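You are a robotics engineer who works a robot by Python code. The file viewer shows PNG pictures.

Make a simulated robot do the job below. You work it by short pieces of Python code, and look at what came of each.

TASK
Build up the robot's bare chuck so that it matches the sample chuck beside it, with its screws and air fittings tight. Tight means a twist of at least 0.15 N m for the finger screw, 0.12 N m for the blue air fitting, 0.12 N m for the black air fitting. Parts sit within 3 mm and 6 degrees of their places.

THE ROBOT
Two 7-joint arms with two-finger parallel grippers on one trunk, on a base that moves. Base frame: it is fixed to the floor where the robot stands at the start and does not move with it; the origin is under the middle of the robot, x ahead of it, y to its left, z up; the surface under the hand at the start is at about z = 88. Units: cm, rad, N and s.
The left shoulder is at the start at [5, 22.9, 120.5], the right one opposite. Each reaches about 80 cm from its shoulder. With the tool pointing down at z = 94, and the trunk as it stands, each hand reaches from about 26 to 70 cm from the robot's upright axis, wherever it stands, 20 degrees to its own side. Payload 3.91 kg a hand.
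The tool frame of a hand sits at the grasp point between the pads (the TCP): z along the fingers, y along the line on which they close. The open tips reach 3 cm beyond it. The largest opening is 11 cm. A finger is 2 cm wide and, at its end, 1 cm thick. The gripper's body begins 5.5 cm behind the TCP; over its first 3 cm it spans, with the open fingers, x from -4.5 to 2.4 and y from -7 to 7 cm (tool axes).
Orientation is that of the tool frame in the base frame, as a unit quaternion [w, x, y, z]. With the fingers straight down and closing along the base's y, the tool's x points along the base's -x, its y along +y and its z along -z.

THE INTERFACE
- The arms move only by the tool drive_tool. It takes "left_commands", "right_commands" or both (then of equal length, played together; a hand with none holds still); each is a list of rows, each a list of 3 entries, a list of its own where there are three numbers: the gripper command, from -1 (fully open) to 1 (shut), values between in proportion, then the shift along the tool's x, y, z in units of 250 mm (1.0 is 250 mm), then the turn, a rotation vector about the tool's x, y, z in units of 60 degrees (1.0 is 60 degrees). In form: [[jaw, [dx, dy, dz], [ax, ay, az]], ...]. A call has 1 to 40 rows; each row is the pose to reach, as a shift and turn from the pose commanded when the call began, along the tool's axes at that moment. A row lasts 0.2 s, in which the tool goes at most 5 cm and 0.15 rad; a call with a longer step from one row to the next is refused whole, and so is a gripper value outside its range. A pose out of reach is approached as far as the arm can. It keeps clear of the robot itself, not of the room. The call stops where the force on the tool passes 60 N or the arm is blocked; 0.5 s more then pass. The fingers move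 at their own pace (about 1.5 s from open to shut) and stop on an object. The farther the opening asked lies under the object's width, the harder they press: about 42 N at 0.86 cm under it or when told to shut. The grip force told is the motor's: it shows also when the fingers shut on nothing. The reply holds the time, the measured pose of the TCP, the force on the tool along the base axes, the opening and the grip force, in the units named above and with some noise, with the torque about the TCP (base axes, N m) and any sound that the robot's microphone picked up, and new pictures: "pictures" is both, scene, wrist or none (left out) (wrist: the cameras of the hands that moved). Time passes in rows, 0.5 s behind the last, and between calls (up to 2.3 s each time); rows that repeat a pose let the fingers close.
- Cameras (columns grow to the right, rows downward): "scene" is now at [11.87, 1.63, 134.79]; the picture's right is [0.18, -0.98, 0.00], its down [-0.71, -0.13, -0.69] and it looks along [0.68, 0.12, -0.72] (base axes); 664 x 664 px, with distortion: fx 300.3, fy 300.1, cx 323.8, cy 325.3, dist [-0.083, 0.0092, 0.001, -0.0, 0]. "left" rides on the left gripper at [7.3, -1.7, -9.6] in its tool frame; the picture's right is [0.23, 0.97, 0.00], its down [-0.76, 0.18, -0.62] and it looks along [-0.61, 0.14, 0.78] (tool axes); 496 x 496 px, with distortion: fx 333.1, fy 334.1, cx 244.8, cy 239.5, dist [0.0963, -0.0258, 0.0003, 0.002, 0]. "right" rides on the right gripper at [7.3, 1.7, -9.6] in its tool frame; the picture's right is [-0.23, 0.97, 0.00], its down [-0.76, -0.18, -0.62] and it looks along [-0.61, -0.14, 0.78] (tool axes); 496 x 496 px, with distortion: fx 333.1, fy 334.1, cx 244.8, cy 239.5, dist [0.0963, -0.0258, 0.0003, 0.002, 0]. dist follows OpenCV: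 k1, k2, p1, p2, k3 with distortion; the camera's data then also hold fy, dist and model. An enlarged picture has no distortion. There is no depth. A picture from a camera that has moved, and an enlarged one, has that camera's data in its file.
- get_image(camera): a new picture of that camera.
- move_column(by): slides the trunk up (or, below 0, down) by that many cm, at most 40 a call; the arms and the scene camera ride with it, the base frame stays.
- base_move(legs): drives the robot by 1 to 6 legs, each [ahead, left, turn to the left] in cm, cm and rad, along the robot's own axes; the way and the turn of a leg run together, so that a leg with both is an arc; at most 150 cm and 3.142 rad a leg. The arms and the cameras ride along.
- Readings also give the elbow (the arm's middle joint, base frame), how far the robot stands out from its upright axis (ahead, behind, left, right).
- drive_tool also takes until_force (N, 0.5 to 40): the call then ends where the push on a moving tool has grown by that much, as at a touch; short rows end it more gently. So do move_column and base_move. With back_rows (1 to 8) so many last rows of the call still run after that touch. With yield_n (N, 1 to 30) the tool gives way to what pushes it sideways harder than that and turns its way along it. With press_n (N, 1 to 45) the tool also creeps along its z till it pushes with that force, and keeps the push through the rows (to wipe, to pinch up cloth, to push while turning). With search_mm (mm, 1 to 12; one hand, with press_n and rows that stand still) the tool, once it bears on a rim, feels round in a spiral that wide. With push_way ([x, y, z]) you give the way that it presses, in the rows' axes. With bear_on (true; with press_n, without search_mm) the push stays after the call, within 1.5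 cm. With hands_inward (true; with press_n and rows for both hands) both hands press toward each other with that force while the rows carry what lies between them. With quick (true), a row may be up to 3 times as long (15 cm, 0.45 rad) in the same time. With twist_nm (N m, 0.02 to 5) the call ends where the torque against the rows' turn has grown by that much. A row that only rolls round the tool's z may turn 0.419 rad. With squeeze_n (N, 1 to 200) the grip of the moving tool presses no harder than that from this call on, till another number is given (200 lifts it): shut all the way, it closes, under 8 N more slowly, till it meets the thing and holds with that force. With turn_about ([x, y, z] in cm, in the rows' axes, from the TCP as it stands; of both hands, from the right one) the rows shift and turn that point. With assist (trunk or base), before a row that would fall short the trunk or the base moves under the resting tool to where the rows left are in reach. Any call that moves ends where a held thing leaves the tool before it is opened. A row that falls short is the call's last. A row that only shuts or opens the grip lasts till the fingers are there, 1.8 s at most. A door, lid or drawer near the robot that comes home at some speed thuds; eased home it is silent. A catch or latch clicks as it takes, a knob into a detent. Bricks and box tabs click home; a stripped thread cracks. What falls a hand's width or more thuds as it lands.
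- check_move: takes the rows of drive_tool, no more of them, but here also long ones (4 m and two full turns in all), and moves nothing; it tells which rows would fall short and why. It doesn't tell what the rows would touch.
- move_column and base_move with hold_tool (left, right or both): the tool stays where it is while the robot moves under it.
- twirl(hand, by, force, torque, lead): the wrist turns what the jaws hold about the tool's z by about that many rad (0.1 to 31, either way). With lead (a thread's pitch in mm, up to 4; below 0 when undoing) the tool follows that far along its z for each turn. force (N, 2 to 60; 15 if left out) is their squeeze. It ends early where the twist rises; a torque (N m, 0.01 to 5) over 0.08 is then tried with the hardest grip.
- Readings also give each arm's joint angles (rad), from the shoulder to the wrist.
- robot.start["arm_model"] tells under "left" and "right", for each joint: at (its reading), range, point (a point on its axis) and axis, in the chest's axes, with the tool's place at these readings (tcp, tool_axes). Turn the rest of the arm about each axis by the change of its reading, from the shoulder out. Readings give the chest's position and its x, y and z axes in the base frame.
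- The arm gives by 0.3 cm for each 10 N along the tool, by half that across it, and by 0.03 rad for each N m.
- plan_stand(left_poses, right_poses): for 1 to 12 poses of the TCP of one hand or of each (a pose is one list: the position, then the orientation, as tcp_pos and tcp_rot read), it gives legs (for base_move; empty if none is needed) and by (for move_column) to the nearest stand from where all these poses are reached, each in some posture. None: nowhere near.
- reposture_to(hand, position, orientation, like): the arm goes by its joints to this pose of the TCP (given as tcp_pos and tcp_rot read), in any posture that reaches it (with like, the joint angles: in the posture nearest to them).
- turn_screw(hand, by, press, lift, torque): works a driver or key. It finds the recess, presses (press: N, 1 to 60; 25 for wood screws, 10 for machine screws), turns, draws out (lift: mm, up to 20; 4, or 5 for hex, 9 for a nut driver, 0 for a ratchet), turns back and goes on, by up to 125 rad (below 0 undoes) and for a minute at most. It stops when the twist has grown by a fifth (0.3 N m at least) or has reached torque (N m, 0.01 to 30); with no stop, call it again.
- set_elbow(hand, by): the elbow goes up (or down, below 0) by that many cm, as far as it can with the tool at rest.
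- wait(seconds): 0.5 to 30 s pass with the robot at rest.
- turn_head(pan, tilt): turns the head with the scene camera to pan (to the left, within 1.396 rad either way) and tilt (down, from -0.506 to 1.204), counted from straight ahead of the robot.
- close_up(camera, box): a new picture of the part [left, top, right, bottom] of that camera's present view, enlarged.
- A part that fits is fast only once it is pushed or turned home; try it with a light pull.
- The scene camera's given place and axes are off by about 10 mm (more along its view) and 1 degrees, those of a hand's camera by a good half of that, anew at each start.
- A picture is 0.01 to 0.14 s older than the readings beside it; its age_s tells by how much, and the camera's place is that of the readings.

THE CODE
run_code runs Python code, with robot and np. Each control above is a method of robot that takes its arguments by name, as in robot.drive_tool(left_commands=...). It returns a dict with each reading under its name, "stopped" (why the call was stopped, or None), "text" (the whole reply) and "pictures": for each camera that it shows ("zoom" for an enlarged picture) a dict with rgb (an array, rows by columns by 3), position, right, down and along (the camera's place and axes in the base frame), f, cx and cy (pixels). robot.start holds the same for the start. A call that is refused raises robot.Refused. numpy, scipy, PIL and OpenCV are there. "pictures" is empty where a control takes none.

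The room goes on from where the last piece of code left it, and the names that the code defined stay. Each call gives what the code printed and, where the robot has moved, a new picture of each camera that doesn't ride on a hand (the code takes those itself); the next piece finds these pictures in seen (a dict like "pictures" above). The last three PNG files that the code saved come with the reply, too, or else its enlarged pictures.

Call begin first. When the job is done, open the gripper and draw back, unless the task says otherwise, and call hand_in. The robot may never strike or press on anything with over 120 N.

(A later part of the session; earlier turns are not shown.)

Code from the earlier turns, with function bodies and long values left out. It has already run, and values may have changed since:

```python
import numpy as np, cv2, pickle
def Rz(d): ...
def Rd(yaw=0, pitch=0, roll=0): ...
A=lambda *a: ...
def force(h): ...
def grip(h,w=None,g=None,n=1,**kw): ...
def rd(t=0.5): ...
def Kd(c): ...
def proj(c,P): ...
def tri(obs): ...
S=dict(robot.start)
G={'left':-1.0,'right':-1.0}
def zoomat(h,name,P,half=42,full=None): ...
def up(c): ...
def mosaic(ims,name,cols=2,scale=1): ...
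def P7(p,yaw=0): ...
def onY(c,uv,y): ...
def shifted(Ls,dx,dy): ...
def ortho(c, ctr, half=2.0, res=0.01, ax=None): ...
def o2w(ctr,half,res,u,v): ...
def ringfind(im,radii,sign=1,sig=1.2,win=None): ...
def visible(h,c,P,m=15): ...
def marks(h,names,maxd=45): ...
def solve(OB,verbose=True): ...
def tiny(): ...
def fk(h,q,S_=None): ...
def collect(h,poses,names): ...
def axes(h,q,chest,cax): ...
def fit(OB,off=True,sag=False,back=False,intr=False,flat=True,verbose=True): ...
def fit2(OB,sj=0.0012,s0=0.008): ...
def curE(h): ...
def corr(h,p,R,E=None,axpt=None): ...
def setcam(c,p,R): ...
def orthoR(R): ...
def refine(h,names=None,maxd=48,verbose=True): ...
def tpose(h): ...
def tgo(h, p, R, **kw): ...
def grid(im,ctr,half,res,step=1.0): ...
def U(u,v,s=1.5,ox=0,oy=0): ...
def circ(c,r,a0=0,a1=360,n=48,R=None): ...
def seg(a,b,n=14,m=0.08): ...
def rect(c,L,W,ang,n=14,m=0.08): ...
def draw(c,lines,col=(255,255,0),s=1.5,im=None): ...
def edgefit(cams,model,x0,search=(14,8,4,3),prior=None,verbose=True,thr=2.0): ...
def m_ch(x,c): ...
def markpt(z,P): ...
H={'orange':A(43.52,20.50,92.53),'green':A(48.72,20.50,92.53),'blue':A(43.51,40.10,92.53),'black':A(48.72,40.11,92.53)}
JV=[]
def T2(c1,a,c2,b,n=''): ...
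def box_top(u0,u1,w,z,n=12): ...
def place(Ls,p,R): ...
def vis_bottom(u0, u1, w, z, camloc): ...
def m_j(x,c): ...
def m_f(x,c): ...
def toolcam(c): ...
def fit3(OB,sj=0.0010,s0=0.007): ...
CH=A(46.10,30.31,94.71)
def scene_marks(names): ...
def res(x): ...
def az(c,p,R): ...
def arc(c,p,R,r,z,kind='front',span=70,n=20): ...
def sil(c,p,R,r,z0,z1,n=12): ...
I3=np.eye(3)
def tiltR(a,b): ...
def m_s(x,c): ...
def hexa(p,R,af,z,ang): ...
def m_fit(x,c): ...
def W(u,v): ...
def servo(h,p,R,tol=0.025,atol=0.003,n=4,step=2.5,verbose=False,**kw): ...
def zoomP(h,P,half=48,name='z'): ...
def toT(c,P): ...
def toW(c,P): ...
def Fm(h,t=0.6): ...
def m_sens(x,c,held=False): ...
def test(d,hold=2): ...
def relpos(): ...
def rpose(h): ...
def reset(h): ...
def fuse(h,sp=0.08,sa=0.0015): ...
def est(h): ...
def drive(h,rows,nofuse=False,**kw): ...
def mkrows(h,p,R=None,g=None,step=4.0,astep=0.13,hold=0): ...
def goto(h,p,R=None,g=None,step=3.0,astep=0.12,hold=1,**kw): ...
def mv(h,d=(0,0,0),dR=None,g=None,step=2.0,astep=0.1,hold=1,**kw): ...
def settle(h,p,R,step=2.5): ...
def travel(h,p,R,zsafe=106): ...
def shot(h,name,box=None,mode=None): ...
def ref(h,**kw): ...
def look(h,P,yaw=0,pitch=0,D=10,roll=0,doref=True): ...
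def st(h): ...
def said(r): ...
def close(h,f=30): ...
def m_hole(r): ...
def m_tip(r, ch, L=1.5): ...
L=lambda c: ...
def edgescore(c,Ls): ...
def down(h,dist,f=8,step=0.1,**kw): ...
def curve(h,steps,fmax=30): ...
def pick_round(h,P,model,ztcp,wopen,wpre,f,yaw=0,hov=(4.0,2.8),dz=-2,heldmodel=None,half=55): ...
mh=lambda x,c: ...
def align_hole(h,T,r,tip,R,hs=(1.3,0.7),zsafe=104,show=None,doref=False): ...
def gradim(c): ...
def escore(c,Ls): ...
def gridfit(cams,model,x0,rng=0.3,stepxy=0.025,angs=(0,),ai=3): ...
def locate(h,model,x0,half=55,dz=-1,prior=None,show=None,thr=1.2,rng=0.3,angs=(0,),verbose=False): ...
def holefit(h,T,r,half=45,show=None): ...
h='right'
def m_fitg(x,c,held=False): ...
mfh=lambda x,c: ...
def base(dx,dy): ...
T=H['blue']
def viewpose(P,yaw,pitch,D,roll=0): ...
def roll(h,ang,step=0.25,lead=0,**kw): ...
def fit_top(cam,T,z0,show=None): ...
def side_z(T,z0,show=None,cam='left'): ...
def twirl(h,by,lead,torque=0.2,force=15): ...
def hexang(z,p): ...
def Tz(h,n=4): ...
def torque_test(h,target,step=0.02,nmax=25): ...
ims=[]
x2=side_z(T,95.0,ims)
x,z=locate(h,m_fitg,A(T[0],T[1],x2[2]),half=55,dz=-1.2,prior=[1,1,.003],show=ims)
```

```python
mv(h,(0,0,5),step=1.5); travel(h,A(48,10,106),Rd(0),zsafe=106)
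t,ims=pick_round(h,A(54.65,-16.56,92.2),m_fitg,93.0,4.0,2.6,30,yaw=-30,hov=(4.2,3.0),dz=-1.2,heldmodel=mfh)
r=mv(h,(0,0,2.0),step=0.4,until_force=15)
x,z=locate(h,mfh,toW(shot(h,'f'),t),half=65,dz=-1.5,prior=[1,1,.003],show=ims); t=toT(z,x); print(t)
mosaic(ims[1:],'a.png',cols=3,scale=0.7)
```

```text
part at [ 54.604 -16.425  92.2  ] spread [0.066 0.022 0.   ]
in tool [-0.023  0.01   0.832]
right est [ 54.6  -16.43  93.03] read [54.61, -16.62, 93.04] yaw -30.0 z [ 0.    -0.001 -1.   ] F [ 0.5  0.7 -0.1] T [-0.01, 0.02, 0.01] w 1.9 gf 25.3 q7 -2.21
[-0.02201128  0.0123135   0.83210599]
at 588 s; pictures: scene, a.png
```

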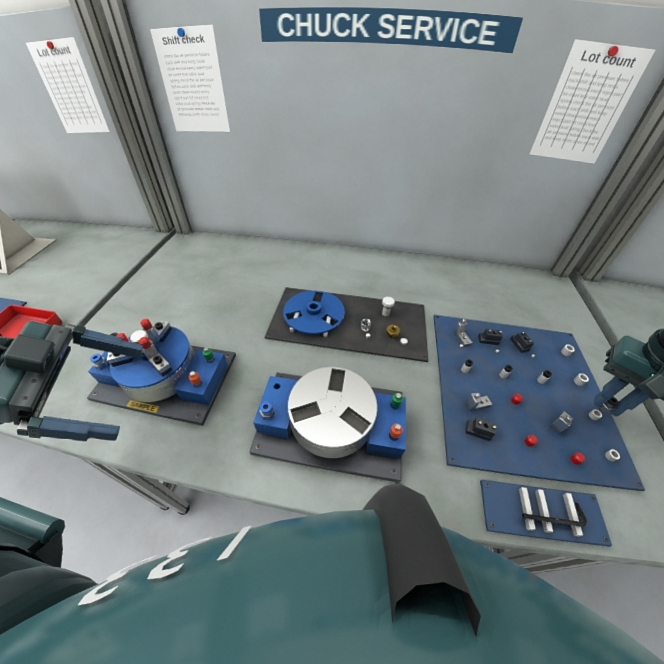

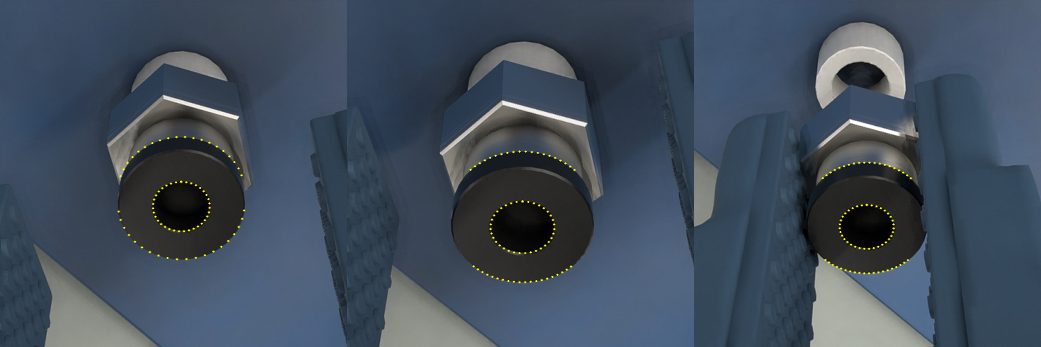

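```python
tip=t+A(0,0,3.6); T=H['black']; ims=[]
Tm=align_hole(h,T,.615,tip,Rd(45),hs=(1.8,1.1),zsafe=105,show=ims)
down(h,1.6,f=6); st(h)
z=zoomP(h,T+A(0,0,1.0),55); zs=zoomat('left','zs',T+A(0,0,1.5),half=42); mosaic(ims+[z,up(zs)],'a.png',cols=4,scale=.6)
```

```text
hole seen at [-0.075  0.165  0.   ]
hole seen at [-0.011  0.187  0.   ]
  >> stopped in row 11 (right hand): the force on the tool changed by as much as was asked; the commanded pose now lies on the row's line, as far along as the tool got
down: went 0.51 z 96.65 xy [48.75 40.29] F [ 0.  -0.2  0.3] T [0.02, 0.04, 0.01] w 1.9
right est [48.76 40.29 96.64] read [48.82, 40.12, 96.79] yaw 45.0 z [ 0.003 -0.005 -1.   ] F [-0.3 -0.3 -0.1] T [0.02, 0.04, 0.01] w 1.9 gf 25.4 q7 -2.375
at 600 s; pictures: scene, a.png
```

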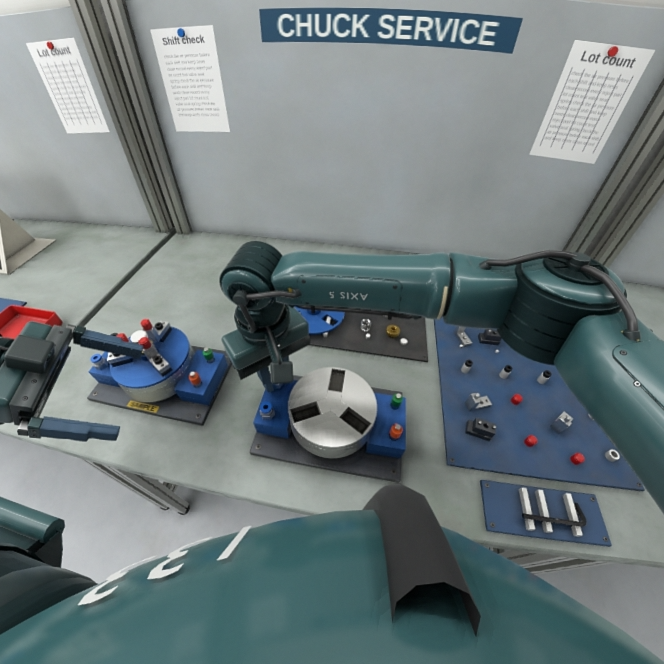

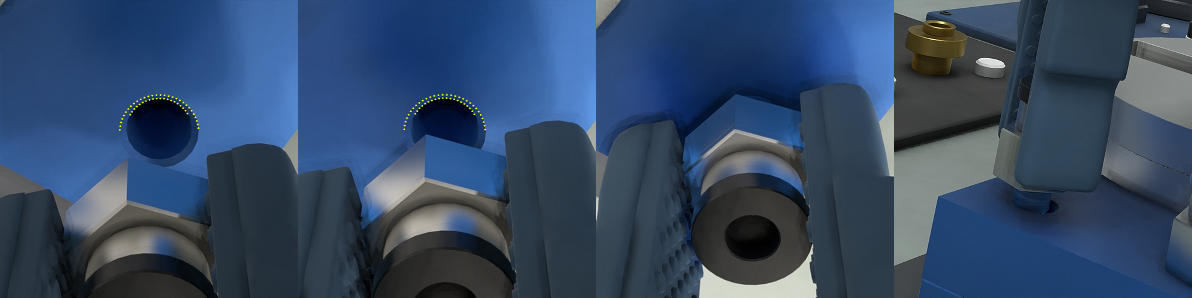

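```python
def escore_s(c,Ls,sign=1):
    # signed: bright on the outside of counter-clockwise arcs
    gx,gy=gradim(c); n=[len(L) for L in Ls]; UV=proj(c,np.concatenate(Ls)); t=np.concatenate([np.gradient(u,axis=0) for u in np.split(UV,np.cumsum(n)[:-1])])
    t/=np.linalg.norm(t,axis=1)[:,None]+1e-9
    m=UV.astype(np.float32)[None]; ax=cv2.remap(gx,m[...,0],m[...,1],cv2.INTER_LINEAR)[0]; ay=cv2.remap(gy,m[...,0],m[...,1],cv2.INTER_LINEAR)[0]
    d=sign*(-ax*t[:,1:2]+ay*t[:,0:1]).mean(1)
    return (d/(np.abs(d)+8.0)).mean()
def holefit(h,T,r,half=45,show=None,span=110):
    z=zoomP(h,T+A(0,0,.6),half)
    m=lambda x,c:[arc(c,x[:3],I3,r,0,'front',span,40),arc(c,x[:3],I3,r-.1,-.1,'front',span,40)]
    L=m(T,z); g=np.arange(-.35,.351,.0125)
    sc=np.array([[escore_s(z,[l+A(dx,dy,0) for l in L]) for dy in g] for dx in g]); i,j=np.unravel_index(sc.argmax(),sc.shape)
    x=T+A(g[i],g[j],0); z['score']=sc.max()
    if show is not None: show.append(draw(z,m(x,z),s=1))
    return x,z
mv(h,(0,0,1.9),hold=2); ims=[]; x,z=holefit(h,T,.615,show=ims); print(x-T,z['score'],x-toW(z,tip))
mosaic([ims[0][100:330,130:360],z['rgb'][100:330,130:360]],'a.png',scale=2.5)
```

```text
[0.1  0.15 0.  ] 0.5245684598960817 [ 0.03875423 -0.01168953 -1.56159083]
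at 600 s; pictures: scene, a.png
```

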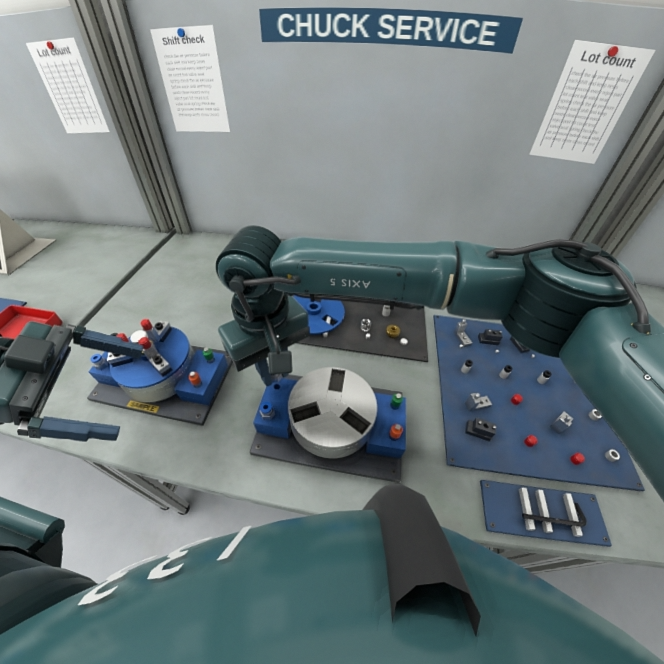

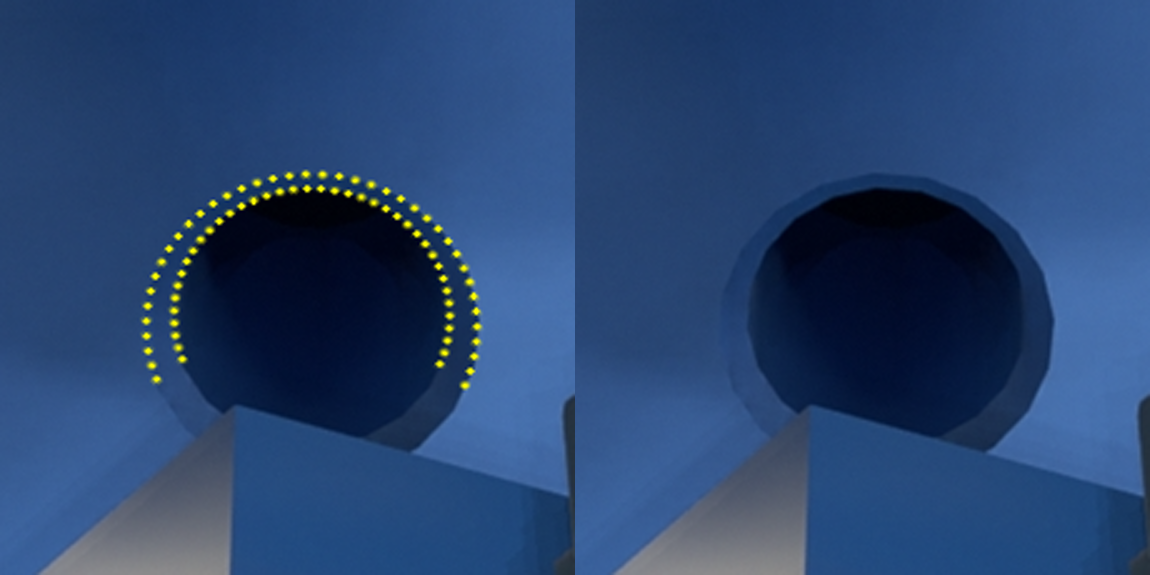

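```python
mv(h,(0.03,-0.01,-1.3),hold=2); st(h)
zs=zoomat('left','zs',T+A(0,0,.6),half=42); im=zs['rgb'][::-1,::-1][170:330,160:340]
im=np.clip((im/255.)**0.6*300,0,255).astype(np.uint8); mosaic([im],'a.png',cols=1,scale=4)
```

```text
right est [48.71 40.26 97.19] read [48.53, 40.06, 97.13] yaw 45.1 z [ 0.003 -0.006 -1.   ] F [ 0.2 -0.1 -0.3] T [0.0, -0.03, -0.03] w 1.9 gf 24.5 q7 -2.372
at 601 s; pictures: scene, a.png
```

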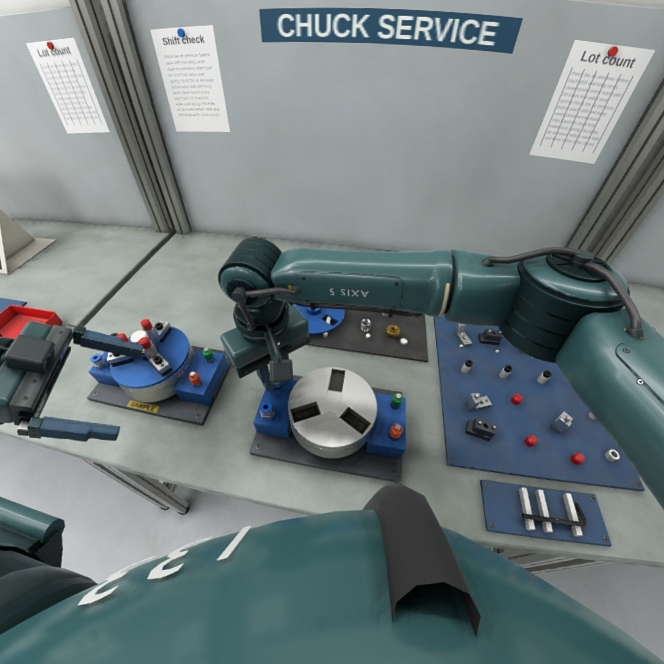

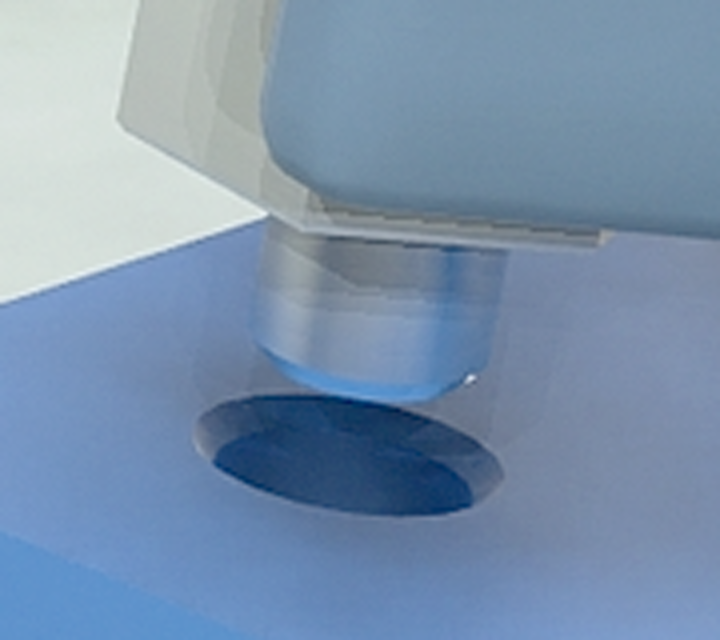

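```python
down(h,1.4,f=6); zz=rpose(h)[0][2]
ims=[]
if zz<96.55:
    for i in range(2):
        r=roll(h,2.2,press_n=5,twist_nm=0.12); F=Fm(h); print(rpose(h)[0].round(2),F,S['right_wrist_torque'],S['right_joint angles'][6]); fit_top('left',T,95.3,ims)
        if r['stopped']: break
else: fit_top('left',T,95.3,ims)
mosaic(ims,'a.png',scale=.8)
```

```text
>> stopped in row 10 (right hand): the force on the tool changed by as much as was asked; the commanded pose now lies on the row's line, as far along as the tool got
down: went 0.61 z 96.56 xy [48.79 40.36] F [-0.3 -0.8  0. ] T [-0.03, 0.01, 0.02] w 1.9
at 604 s; pictures: scene, a.png
```

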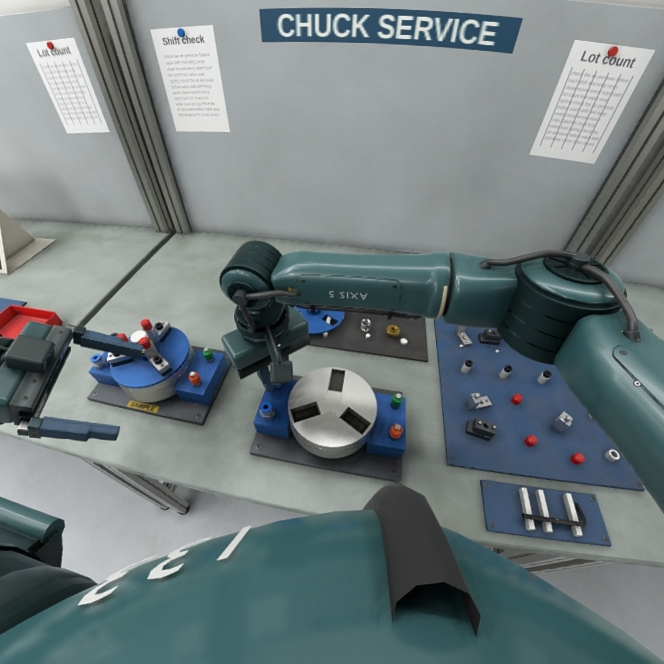

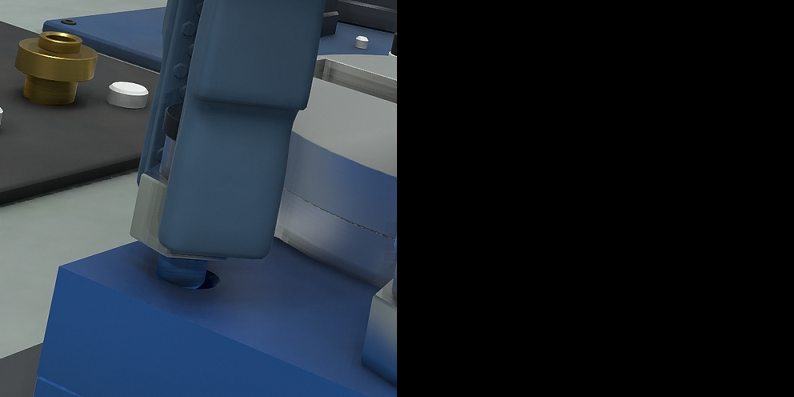

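```python
def sideim():
    zs=zoomat('left','zs',T+A(0,0,.6),half=42); im=zs['rgb'][::-1,::-1][170:330,160:340]
    return np.clip((im/255.)**0.6*300,0,255).astype(np.uint8)
ims=[sideim()]; print(S['right_tcp_pos'],S['right_joint angles'],S['chest position'])
for dz in (.3,.3,.3,-.3,-.3):
    drive(h,[[G[h],[0,0,-dz/25],[0,0,0]]]*2,nofuse=True); ims.append(sideim()); print(dz,S['right_tcp_pos'],S['right_joint angles'],S['chest position'],S['right_ft_force'])
mosaic(ims,'a.png',cols=3,scale=2.4)
```

```text
[48.78, 40.2, 96.6] [1.489, -0.182, -1.667, 1.358, -1.637, 1.48, -2.377] [10.92, 25.78, 121.27]
0.3 [48.78, 40.12, 96.89] [1.492, -0.182, -1.662, 1.36, -1.634, 1.484, -2.377] [10.92, 25.78, 121.27] [0.3, -0.2, 0.4]
0.3 [48.85, 40.05, 97.27] [1.499, -0.18, -1.656, 1.363, -1.628, 1.489, -2.375] [10.92, 25.78, 121.27] [0.2, 0.4, -0.8]
0.3 [48.87, 40.12, 97.52] [1.503, -0.18, -1.655, 1.365, -1.627, 1.492, -2.375] [10.92, 25.78, 121.28] [-0.2, 0.0, -0.4]
-0.3 [48.9, 40.18, 97.22] [1.499, -0.18, -1.658, 1.363, -1.628, 1.489, -2.375] [10.92, 25.78, 121.27] [-0.4, -0.2, -0.5]
-0.3 [48.68, 40.25, 97.01] [1.494, -0.18, -1.662, 1.361, -1.634, 1.484, -2.375] [10.93, 25.78, 121.27] [0.3, 0.7, 0.1]
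at 607 s; pictures: scene, a.png
```

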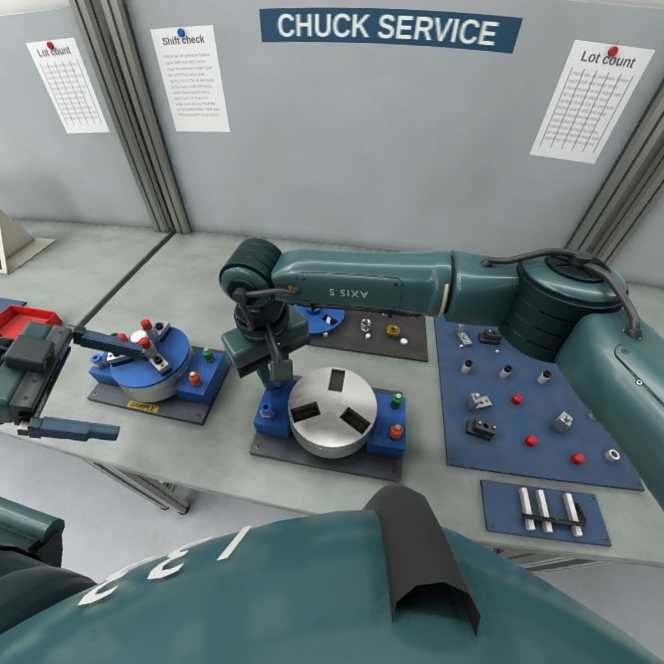

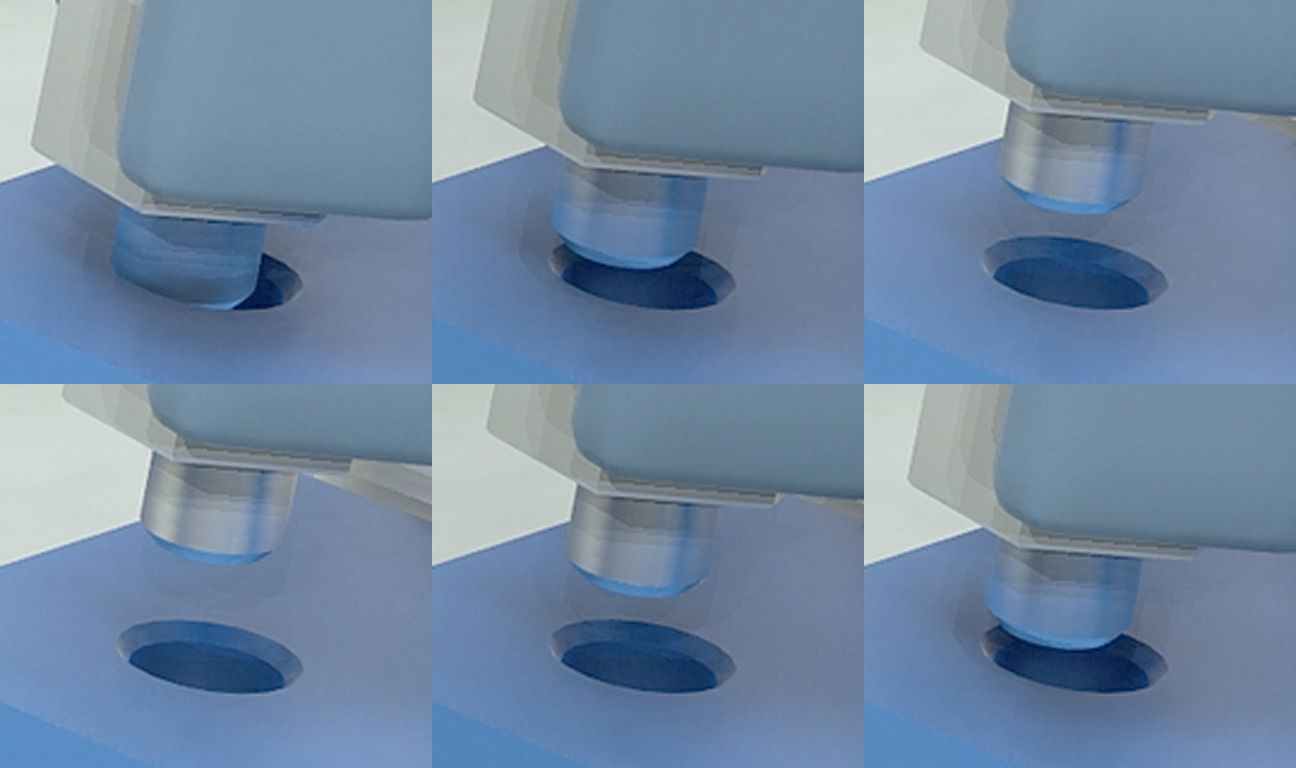

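```python
mv(h,(-.12,-.06,0),hold=2); ims=[sideim()]
down(h,1.2,f=6); ims.append(sideim()); mosaic(ims,'a.png',scale=2.4)
```

```text
>> stopped in row 10 (right hand): the force on the tool changed by as much as was asked; the commanded pose now lies on the row's line, as far along as the tool got
down: went 0.44 z 96.44 xy [48.64 40.12] F [ 0.2 -2.1  0.2] T [-0.03, 0.01, 0.0] w 1.9
at 611 s; pictures: scene, a.png
```

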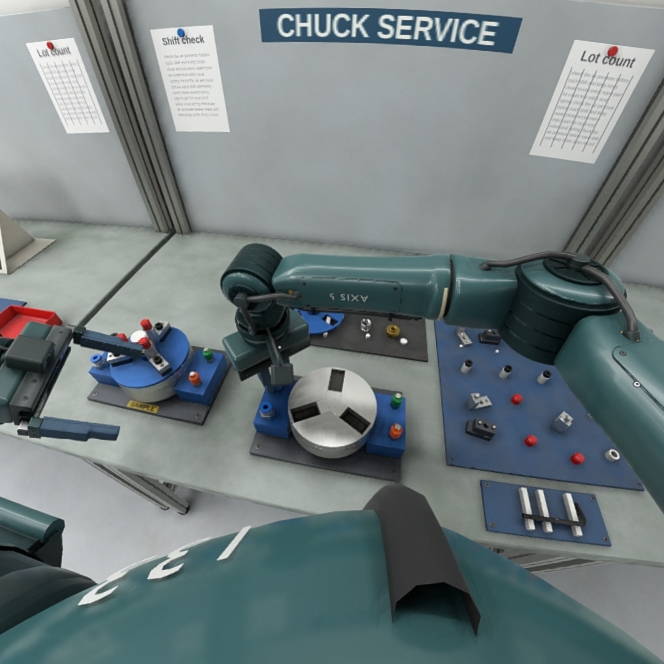

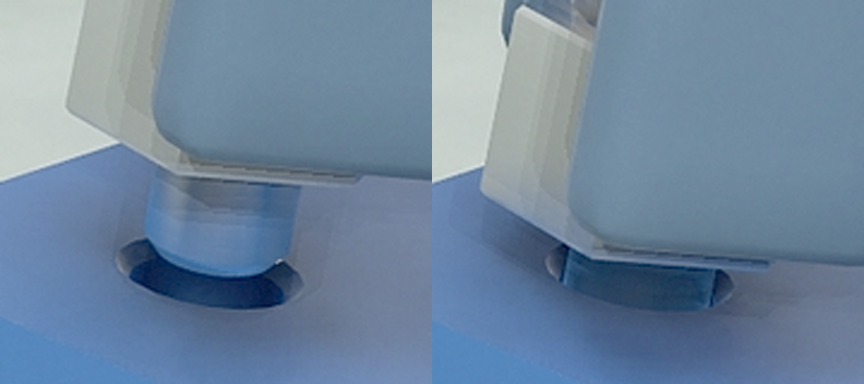

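```python
mv(h,(0,-.05,0))
for i in range(2):
    r=roll(h,2.1,press_n=5,twist_nm=0.12); F=Fm(h); print(rpose(h)[0].round(2),F,S['right_wrist_torque'],S['right_joint angles'][6])
    if r['stopped']: break
grip(h,3.1); rd(); mv(h,(0,0,.2)); reset(h); ims=[]
roll(h,-2.1,step=0.35); x1=side_z(T,95.4,ims); print('top',x1); st(h)
x,z=locate(h,m_fitg,A(T[0],T[1],x1[2]),half=55,dz=-1.2,prior=[1,1,.003],show=ims); print(x,toT(z,x))
mosaic(ims,'a.png',scale=.8)
```

```text
[48.74 40.19 96.28] [3.31 4.02 3.52] [-0.02, 0.01, 0.01] -0.279
[48.86 40.17 96.38] [5.62 0.82 4.02] [0.04, -0.15, 0.0] 1.813
top [48.62364989 40.12200512 95.34141211]
right est [48.72 40.1  96.2 ] read [48.72, 39.96, 96.23] yaw -75.2 z [ 0.003 -0.001 -1.   ] F [ 0.3 -0.2 -0.3] T [-0.03, 0.01, 0.0] w 3.1 gf 0.0 q7 -0.279
[48.77939527 40.22648587 95.34287296] [0.10924459 0.09211311 0.85802693]
at 620 s; pictures: scene, a.png
```

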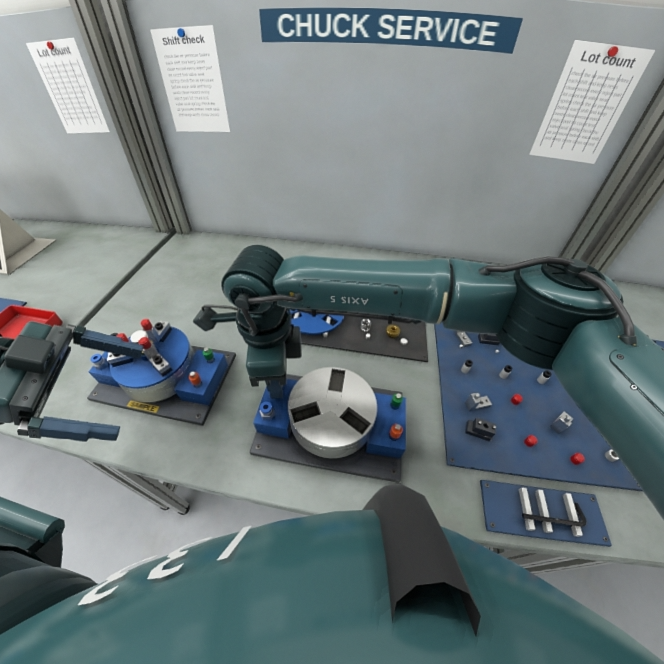

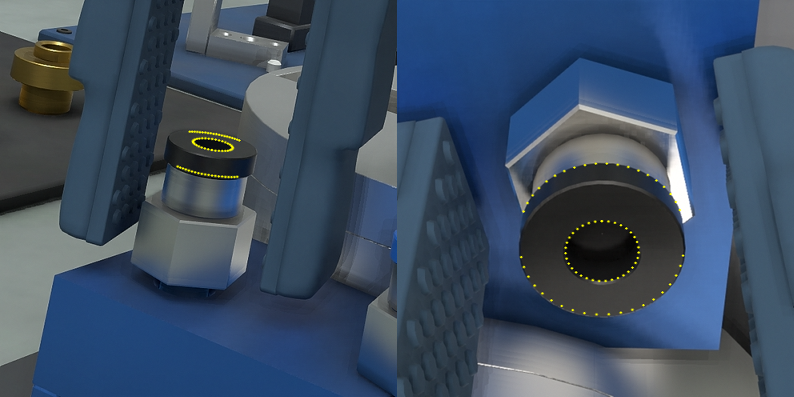

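```python
ha=hexang(z,x); print(ha)
yaw=ha[1]-90; yaw=yaw-60*round((yaw+75)/60)
settle(h,A(x[0]-.02,x[1]-.03,96.15),Rd(yaw))
r=twirl(h,20,1.75,torque=0.2)
tiny()
```

```text
(np.float64(0.7676101099252104), np.float64(14.0))
  >> fingers rolled: 14.242
  >> strokes: 7
  >> stopped: the twist at the wrist rose to the torque asked for
right est [48.7  40.03 95.86] read [48.91, 39.95, 95.82] yaw -136.6 z [-0.01   0.003 -1.   ] F [0.1 0.1 0.9] T [0.01, 0.01, 0.0] w 3.12 gf 0.0 q7 0.784
at 676 s; pictures: scene, t.png
```

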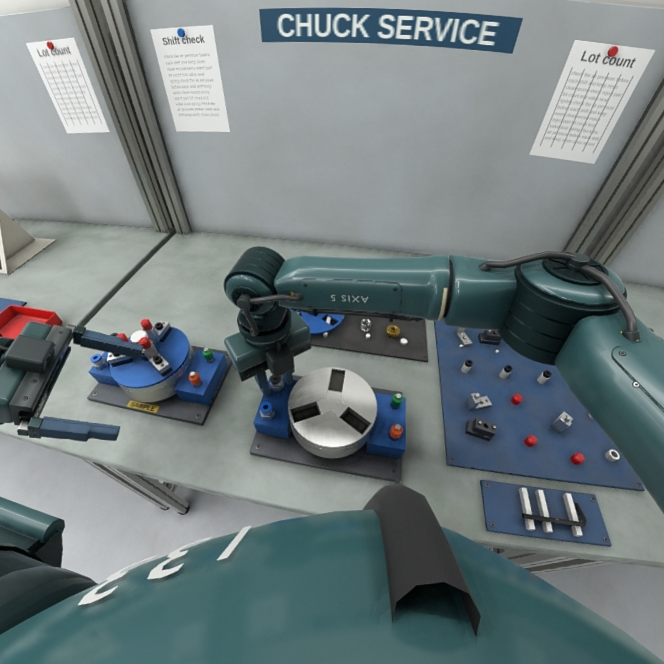

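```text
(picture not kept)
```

```python
roll(h,-1.047,step=0.3); rd(); ims=[]; x2=side_z(T,95.0,ims); print('top',x2)
x,z=locate(h,m_fitg,A(T[0],T[1],x2[2]),half=55,dz=-1.2,prior=[1,1,.003],show=ims); ha=hexang(z,x); print(x,toT(z,x),ha)
yaw=ha[1]-90; yaw=yaw-60*round((yaw+75)/60)-2
settle(h,A(x[0],x[1],95.95),Rd(yaw)); grip(h,g=1.0,n=2,squeeze_n=200); rd(); st(h)
n=torque_test(h,0.19,step=0.008,nmax=30)
grip(h,3.1); rd(); reset(h); x2=side_z(T,95.0,ims); print('top',x2)
x,z=locate(h,m_fitg,A(T[0],T[1],x2[2]),half=55,dz=-1.2,prior=[1,1,.003]); print(hexang(z,x))
mosaic(ims,'a.png',cols=3,scale=.7)
```

```text
top [48.61849991 40.12200698 95.04966805]
[48.72703878 40.13072809 95.13596808] [0.05020211 0.01135309 0.72544716] (np.float64(0.6600116486414298), np.float64(22.0))
right est [48.73 40.13 95.95] read [48.82, 40.23, 95.78] yaw -70.0 z [ 0.  0. -1.] F [-1.6 -0.3  0.2] T [0.01, 0.03, -0.24] w 1.91 gf 42.3 q7 -0.361
T0 [ 0.048  0.037 -0.22 ] twist -0.193 -0.133 -0.140 -0.110 -0.023 -0.070 0.037 0.137 0.160 0.218 F [-0.3  0.5 -0.6]
top [48.62143421 40.12200608 95.04668317]
(np.float64(0.6760374744770965), np.float64(20.0))
at 710 s; pictures: scene, a.png
```

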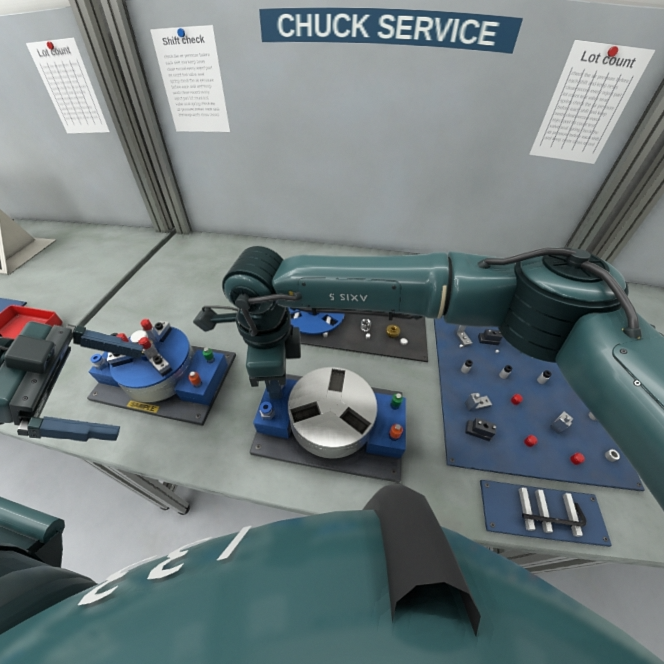

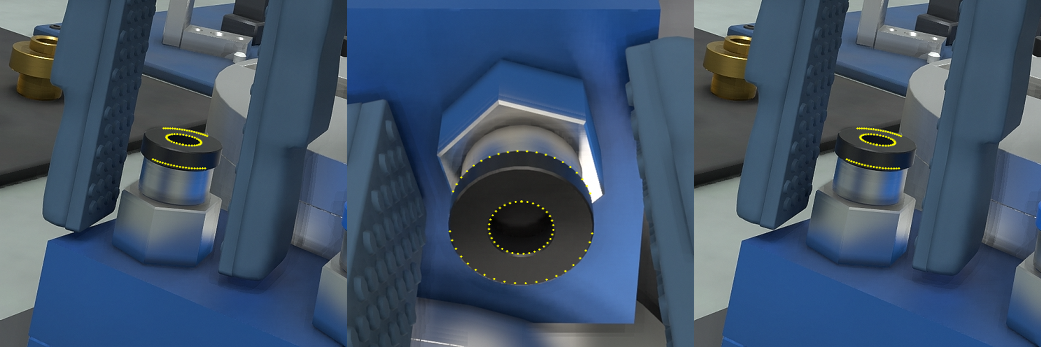

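```python
mv(h,(0,0,5),step=1.5); grip(h,11); travel(h,A(50,8,108),Rd(0),zsafe=106)
look(h,A(66,1,90),-10,5,D=16); v1=shot(h,'v1')
look(h,A(54,-3,90),-10,-3,D=19); v2=shot(h,'v2')
o1=grid(ortho(v1,(66,1,91),11,0.03),(66,1),11,0.03,2); o2=grid(ortho(v2,(54,-2,90),11,0.03),(54,-2),11,0.03,2)
mosaic([o1,o2],'a.png')
```

```text
refine right ['c3'] shift [ 0.009 -0.013  0.013] res 0.0
refine right ['t4'] shift [-0.013  0.033 -0.021] res 0.001
at 720 s; pictures: scene, a.png
```

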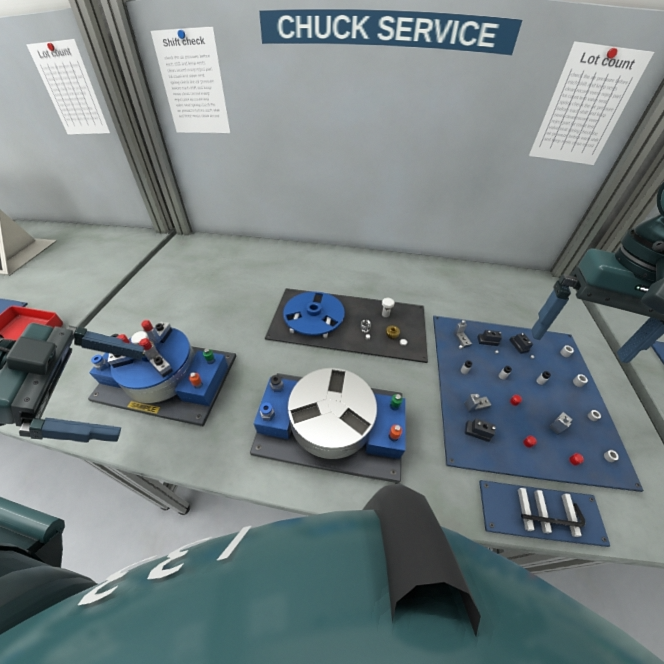

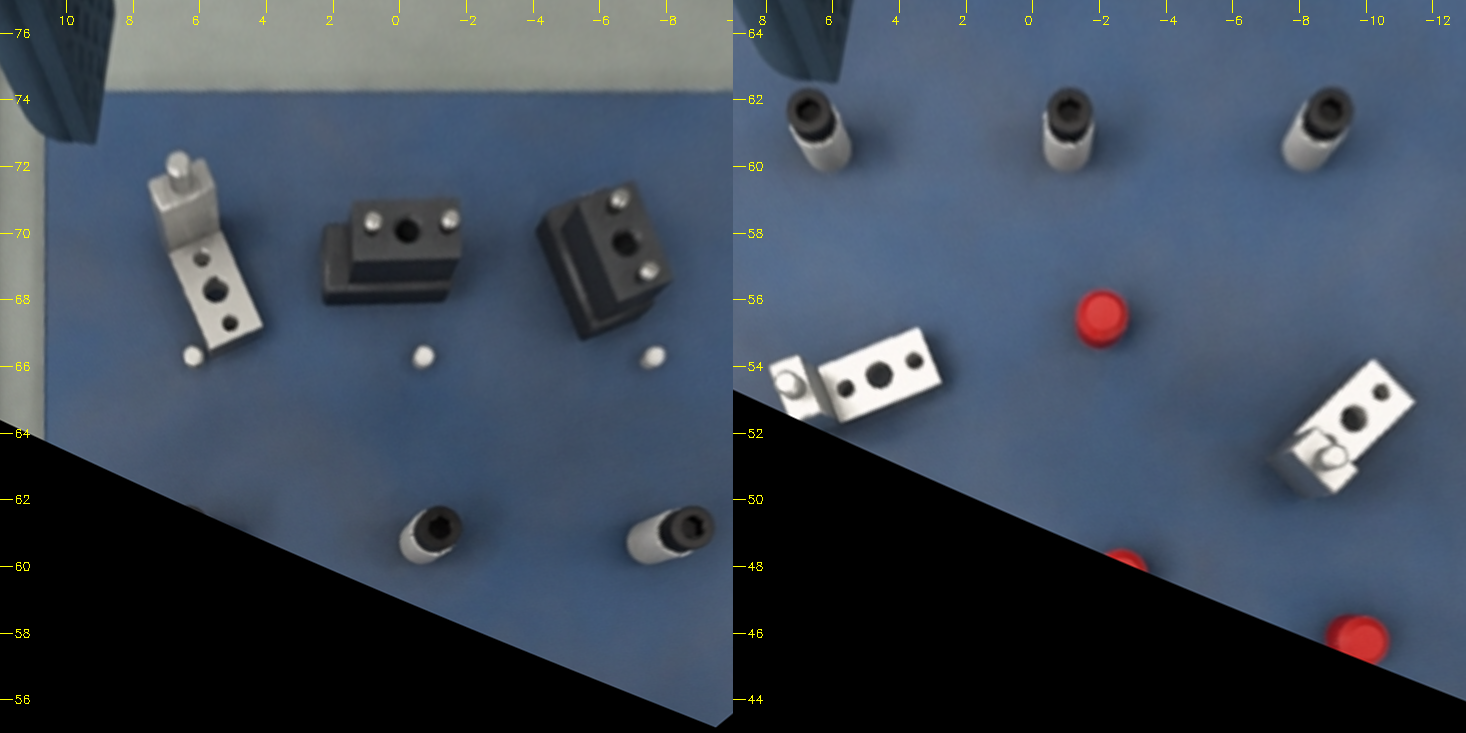

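```python
def m_foot(x,c):
    p=A(48.38,5.412,91.215); R=Rz(77.84); u0,u1,w=x; cl=R.T@(c['position']-p)
    if c is JV[0]:
        L=[seg((u0,w/2,-2.5),(u1,w/2,-2.5),14,.1),seg((u1,-w/2,-1.5),(u1,w/2,-1.5)),seg((u0,.3,-1.5),(u0,w/2,-1.5),6),seg((u1-.6,-w/2,-1.5),(u1,-w/2,-1.5),6,.2)]
    else:
        L=[seg((u0,w/2,-2.5),(u1,w/2,-2.5),14,.1),seg((u1,-w/2,-2.5),(u1,0,-2.5)),seg((u1-.6,-w/2,-1.5),(u1,-w/2,-1.5),6,.2),seg((u1,-w/2,-1.5),(u1,-w/2,-2.5),6,.1),seg((u0,w/2,-1.5),(u0,w/2,-2.5),6,.1)]
    return place(L,p,R)
xf=edgefit(JV,m_foot,[-1.7,2.42,2.2],search=(8,4,2),thr=.6)
look(h,A(69,-3,90),-10,0,D=12)
c=shot(h,'f'); za=zoomat(h,'z',A(70,-.25,90.5),half=50,full=c); zb=zoomat(h,'z',A(69.6,-6.7,90.5),half=50,full=c)
br=lambda im:np.clip((im/255.)**0.6*300,0,255).astype(np.uint8)
mosaic([br(draw(z,m_foot(xf,z),s=1)) for z in JV]+[br(up(za)),br(up(zb))],'a.png',cols=4,scale=.75)
```

```text
fit [-1.673  2.399  2.199] n 83 med 0.34 inl 0.98
refine right ['t3'] shift [-0.004 -0.132 -0.027] res 0.002
at 722 s; pictures: scene, a.png
```

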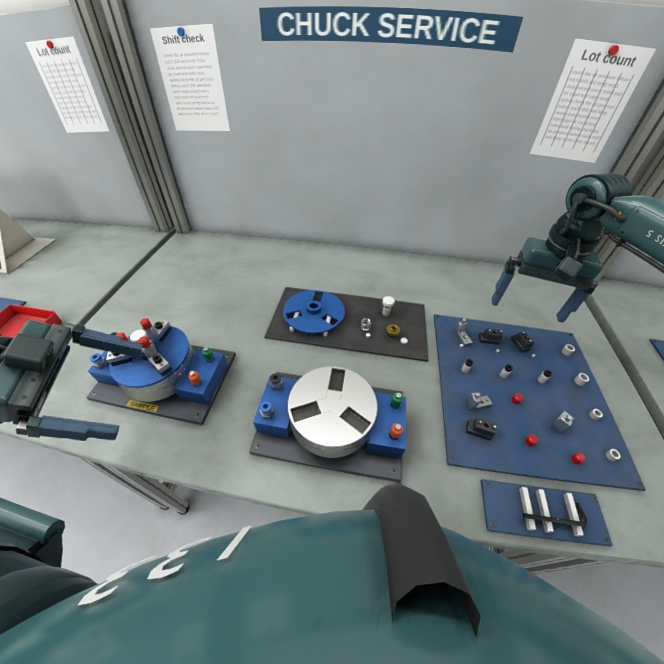

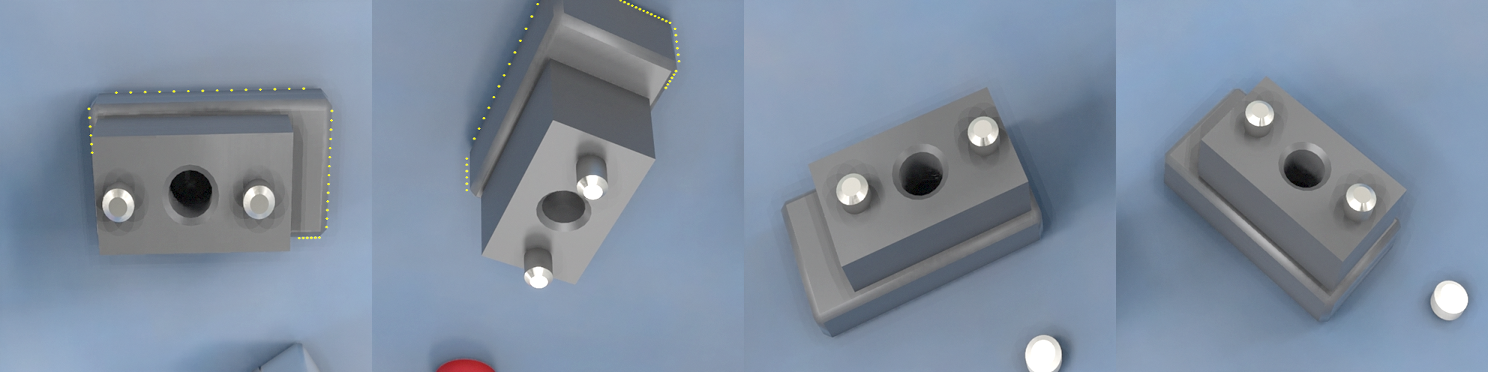

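```python
def m_jaw(x,c,held=False):
    R=Rz(x[3]); r=box_top(-1.545,1.66,1.8,0)
    L=[circ((1.125,0,.61),.14,n=14),circ((-1.125,0,.61),.14,n=14),circ((0,0,0),.46,n=30),r[3]]
    if not held: L+=[r[0],r[2]]
    return place(L,x[:3],R)
mjh=lambda x,c:m_jaw(x,c,True)
def yawof(R): return np.degrees(np.arctan2(-R[0,1],R[1,1]))
def wrap(a): return (a+180)%360-180
def turnto(h,p,yaw,zsafe=104):
    # travel, taking the way round that joint 7 allows
    p0,R0=est(h); q7=S[h+'_joint angles'][6]; y0=yawof(R0); sg=-1 if h=='right' else 1
    d=wrap(yaw-y0); best=min([d,d-360,d+360],key=lambda dd:abs(q7+sg*np.radians(dd)))
    if p0[2]<zsafe-.3: goto(h,A(p0[0],p0[1],zsafe),None,step=2.5,hold=0); p0=est(h)[0]
    q=A(p[0],p[1],max(zsafe,p[2]))
    if abs(best)>100:
        travel(h,(p0+q)/2,Rd(y0+best/2),zsafe=zsafe)
    travel(h,q,Rd(yaw),zsafe=zsafe)
def pick_flat(h,X,model,heldmodel,flip,ztcp,wopen,wpre,f,u=0.0,hov=(5.2,4.2),dz=-.5,half=55,zsafe=103):
    X=np.array(X,float); grip(h,wopen); ims=[]; xs=[]
    P=lambda X:X[:3]+Rz(X[3])@A(u,0,0)
    turnto(h,P(X)+A(0,0,hov[0]),X[3]+flip,zsafe=zsafe); Xm=X.copy()
    for i,d in enumerate(hov):
        settle(h,P(Xm)+A(0,0,d),Rd(Xm[3]+flip))
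        x,z=locate(h,model,Xm,half=half,dz=dz,prior=[1,1,.003,10],show=ims,rng=.35 if i==0 else .2,angs=(0,-3,3) if i==0 else (0,)); xs.append(x); Xm=np.mean(xs,0)
    print('part at',Xm.round(3),'spread',np.ptp(xs,axis=0).round(3),'score %.2f'%z['score'])
    if np.ptp(xs,axis=0)[:2].max()>0.25 or np.ptp(xs,axis=0)[3]>1.0: mosaic(ims,'a.png',cols=3); raise Exception('look again')
    q=P(Xm); r=goto(h,A(q[0],q[1],ztcp),Rd(Xm[3]+flip),step=0.6,hold=2,until_force=8)
    if r['stopped']: raise Exception('touched')
    x,z=locate(h,heldmodel,Xm,half=half,dz=dz,prior=[1,1,.003,10],show=ims,rng=.2); t=toT(z,P(x)); print('in tool',t.round(3),'ang %.2f'%wrap(x[3]+flip-yawof(z['tR'])))
    grip(h,wpre); close(h,f); st(h)
    return x,ims
def inhand(h,model,Xw,z0,half=60,dz=-.5,show=None):
    # Xw: part pose in the world when gripped, z0: that picture's tool pose ; returns the pose in the tool frame
    p,R=est(h); t=z0[1].T@(Xw[:3]-z0[0]); da=wrap(Xw[3]-yawof(z0[1]))
    x,z=locate(h,model,np.r_[p+R@t,yawof(R)+da],half=half,dz=dz,prior=[1,1,.003,10],show=show,rng=.2)
    t=toT(z,x[:3]); da=wrap(x[3]-yawof(z['tR'])); print('in hand',t.round(3),'ang %.2f'%da,'score %.2f'%z['score']); return t,da
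X,ims=pick_flat(h,[48.38,5.41,91.2,77.8],m_jaw,mjh,-180,93.0,2.9,2.3,30,u=0.05)
z0=est(h); mv(h,(0,0,1.5),step=.5,until_force=15)
t,da=inhand(h,mjh,X,z0,show=ims)
mosaic([br(i) for i in ims[1:]],'a.png',cols=3,scale=.8)
```

```text
part at [48.383  5.495 91.201 77.881] spread [0.029 0.003 0.001 0.224] score 0.67
in tool [-0.092 -0.074  1.793] ang 0.47
right est [48.41  5.52 92.99] read [48.45, 5.43, 93.09] yaw -102.2 z [-0.001  0.001 -1.   ] F [-0.1 -0.1  1.2] T [0.03, -0.01, 0.0] w 1.78 gf 25.0 q7 -0.182
in hand [-0.162 -0.027  1.793] ang 179.70 score 0.54
at 736 s; pictures: scene, a.png
```

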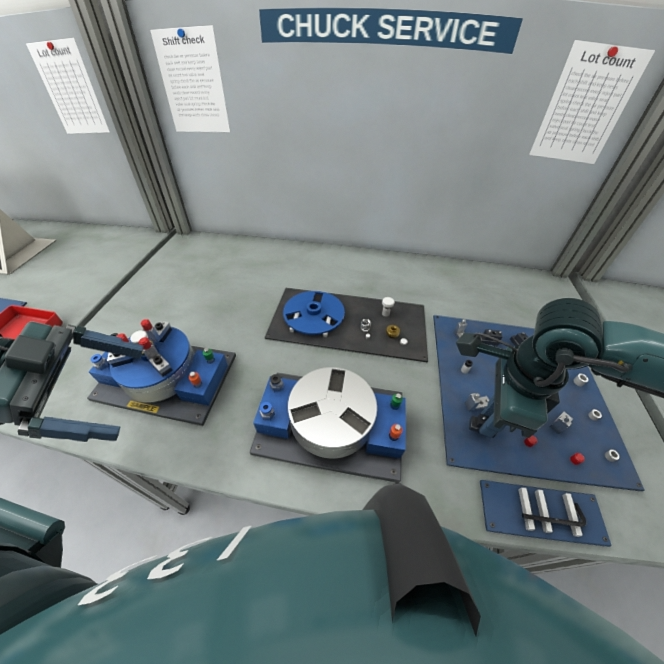

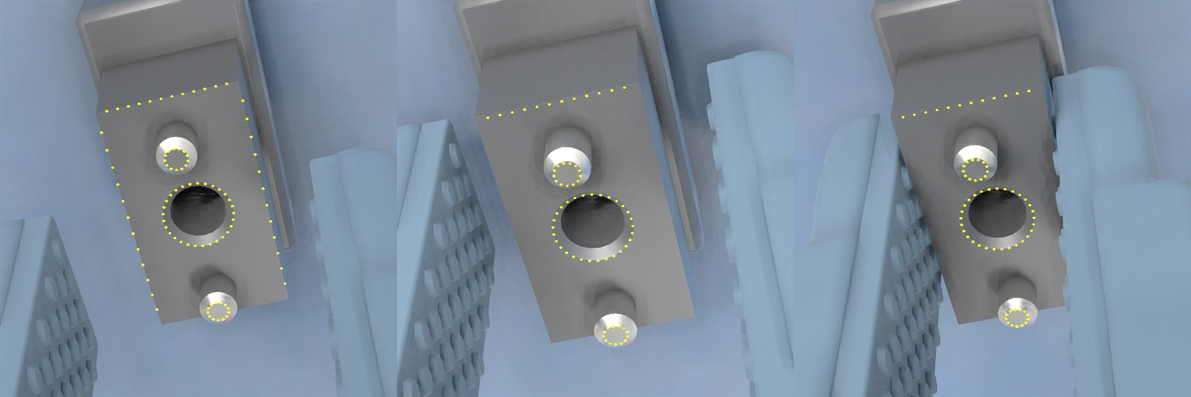

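```python
def m_pk(a):
    def m(x,c):
        R=Rz(a); p=x[:3]
        L=[seg((2.2,-1.15,0),(2.2,1.15,0),16),seg((2.2,1.15,0),(4.2,1.15,0)),seg((2.2,-1.15,0),(4.2,-1.15,0)),seg((0.7,1.135,0),(2.2,1.135,0),6),seg((0.7,-1.135,0),(2.2,-1.135,0),6)]
        return place(L,p,R)
    return m
def hover_align(h,goal,t,da,measure,hs,zsafe=104,show=None):
    # goal=(x,y,z,ang) of the part when seated ; measure() returns the xy offset of the target as seen
    goal=np.array(goal,float); R=Rd(goal[3]-da); P=lambda off,hh:goal[:3]+A(off[0],off[1],hh)-R@t
    off=np.zeros(2); turnto(h,P(off,hs[0]),goal[3]-da,zsafe=zsafe); os_=[]
    for hh in hs:
        settle(h,P(off,hh),R); o=measure(show); os_.append(o); off=np.mean(os_,0); print('target seen off by',np.round(o,3))
    return P,off,R
def meas_pocket(a):
    def f(show):
        z=zoomP(h,CH+Rz(a)@A(2.6,0,0.6),62); m=m_pk(a); x,s=gridfit([z],m,CH,rng=.3); x=edgefit([z],m,x,search=(3,2),prior=[1,1,.001],verbose=False)
        if show is not None: show.append(draw(z,m(x,z),s=1))
        return (x-CH)[:2]
    return f
def jawgoal(a): 
    p=CH+Rz(a)@A(4.66,0,1.4); return [*p,a+180]
a=240; ims=[]
P,off,R=hover_align(h,jawgoal(a),t,da,meas_pocket(a),(3.2,2.5,1.9),show=ims); st(h)
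mosaic(ims,'a.png',cols=3,scale=.8)
```

```text
>> stopped in row 4 (right hand): the held thing left the tool; the commanded pose is now the measured one
target seen off by [ 0.008 -0.005]
target seen off by [0.035 0.033]
target seen off by [0.117 0.012]
right est [43.89 26.42 99.79] read [43.88, 26.47, 99.71] yaw -119.7 z [-0. -0. -1.] F [-0.3  0.7  0.4] T [0.03, 0.01, 0.0] w 0.02 gf 11.1 q7 0.667
at 743 s; pictures: scene, a.png
```

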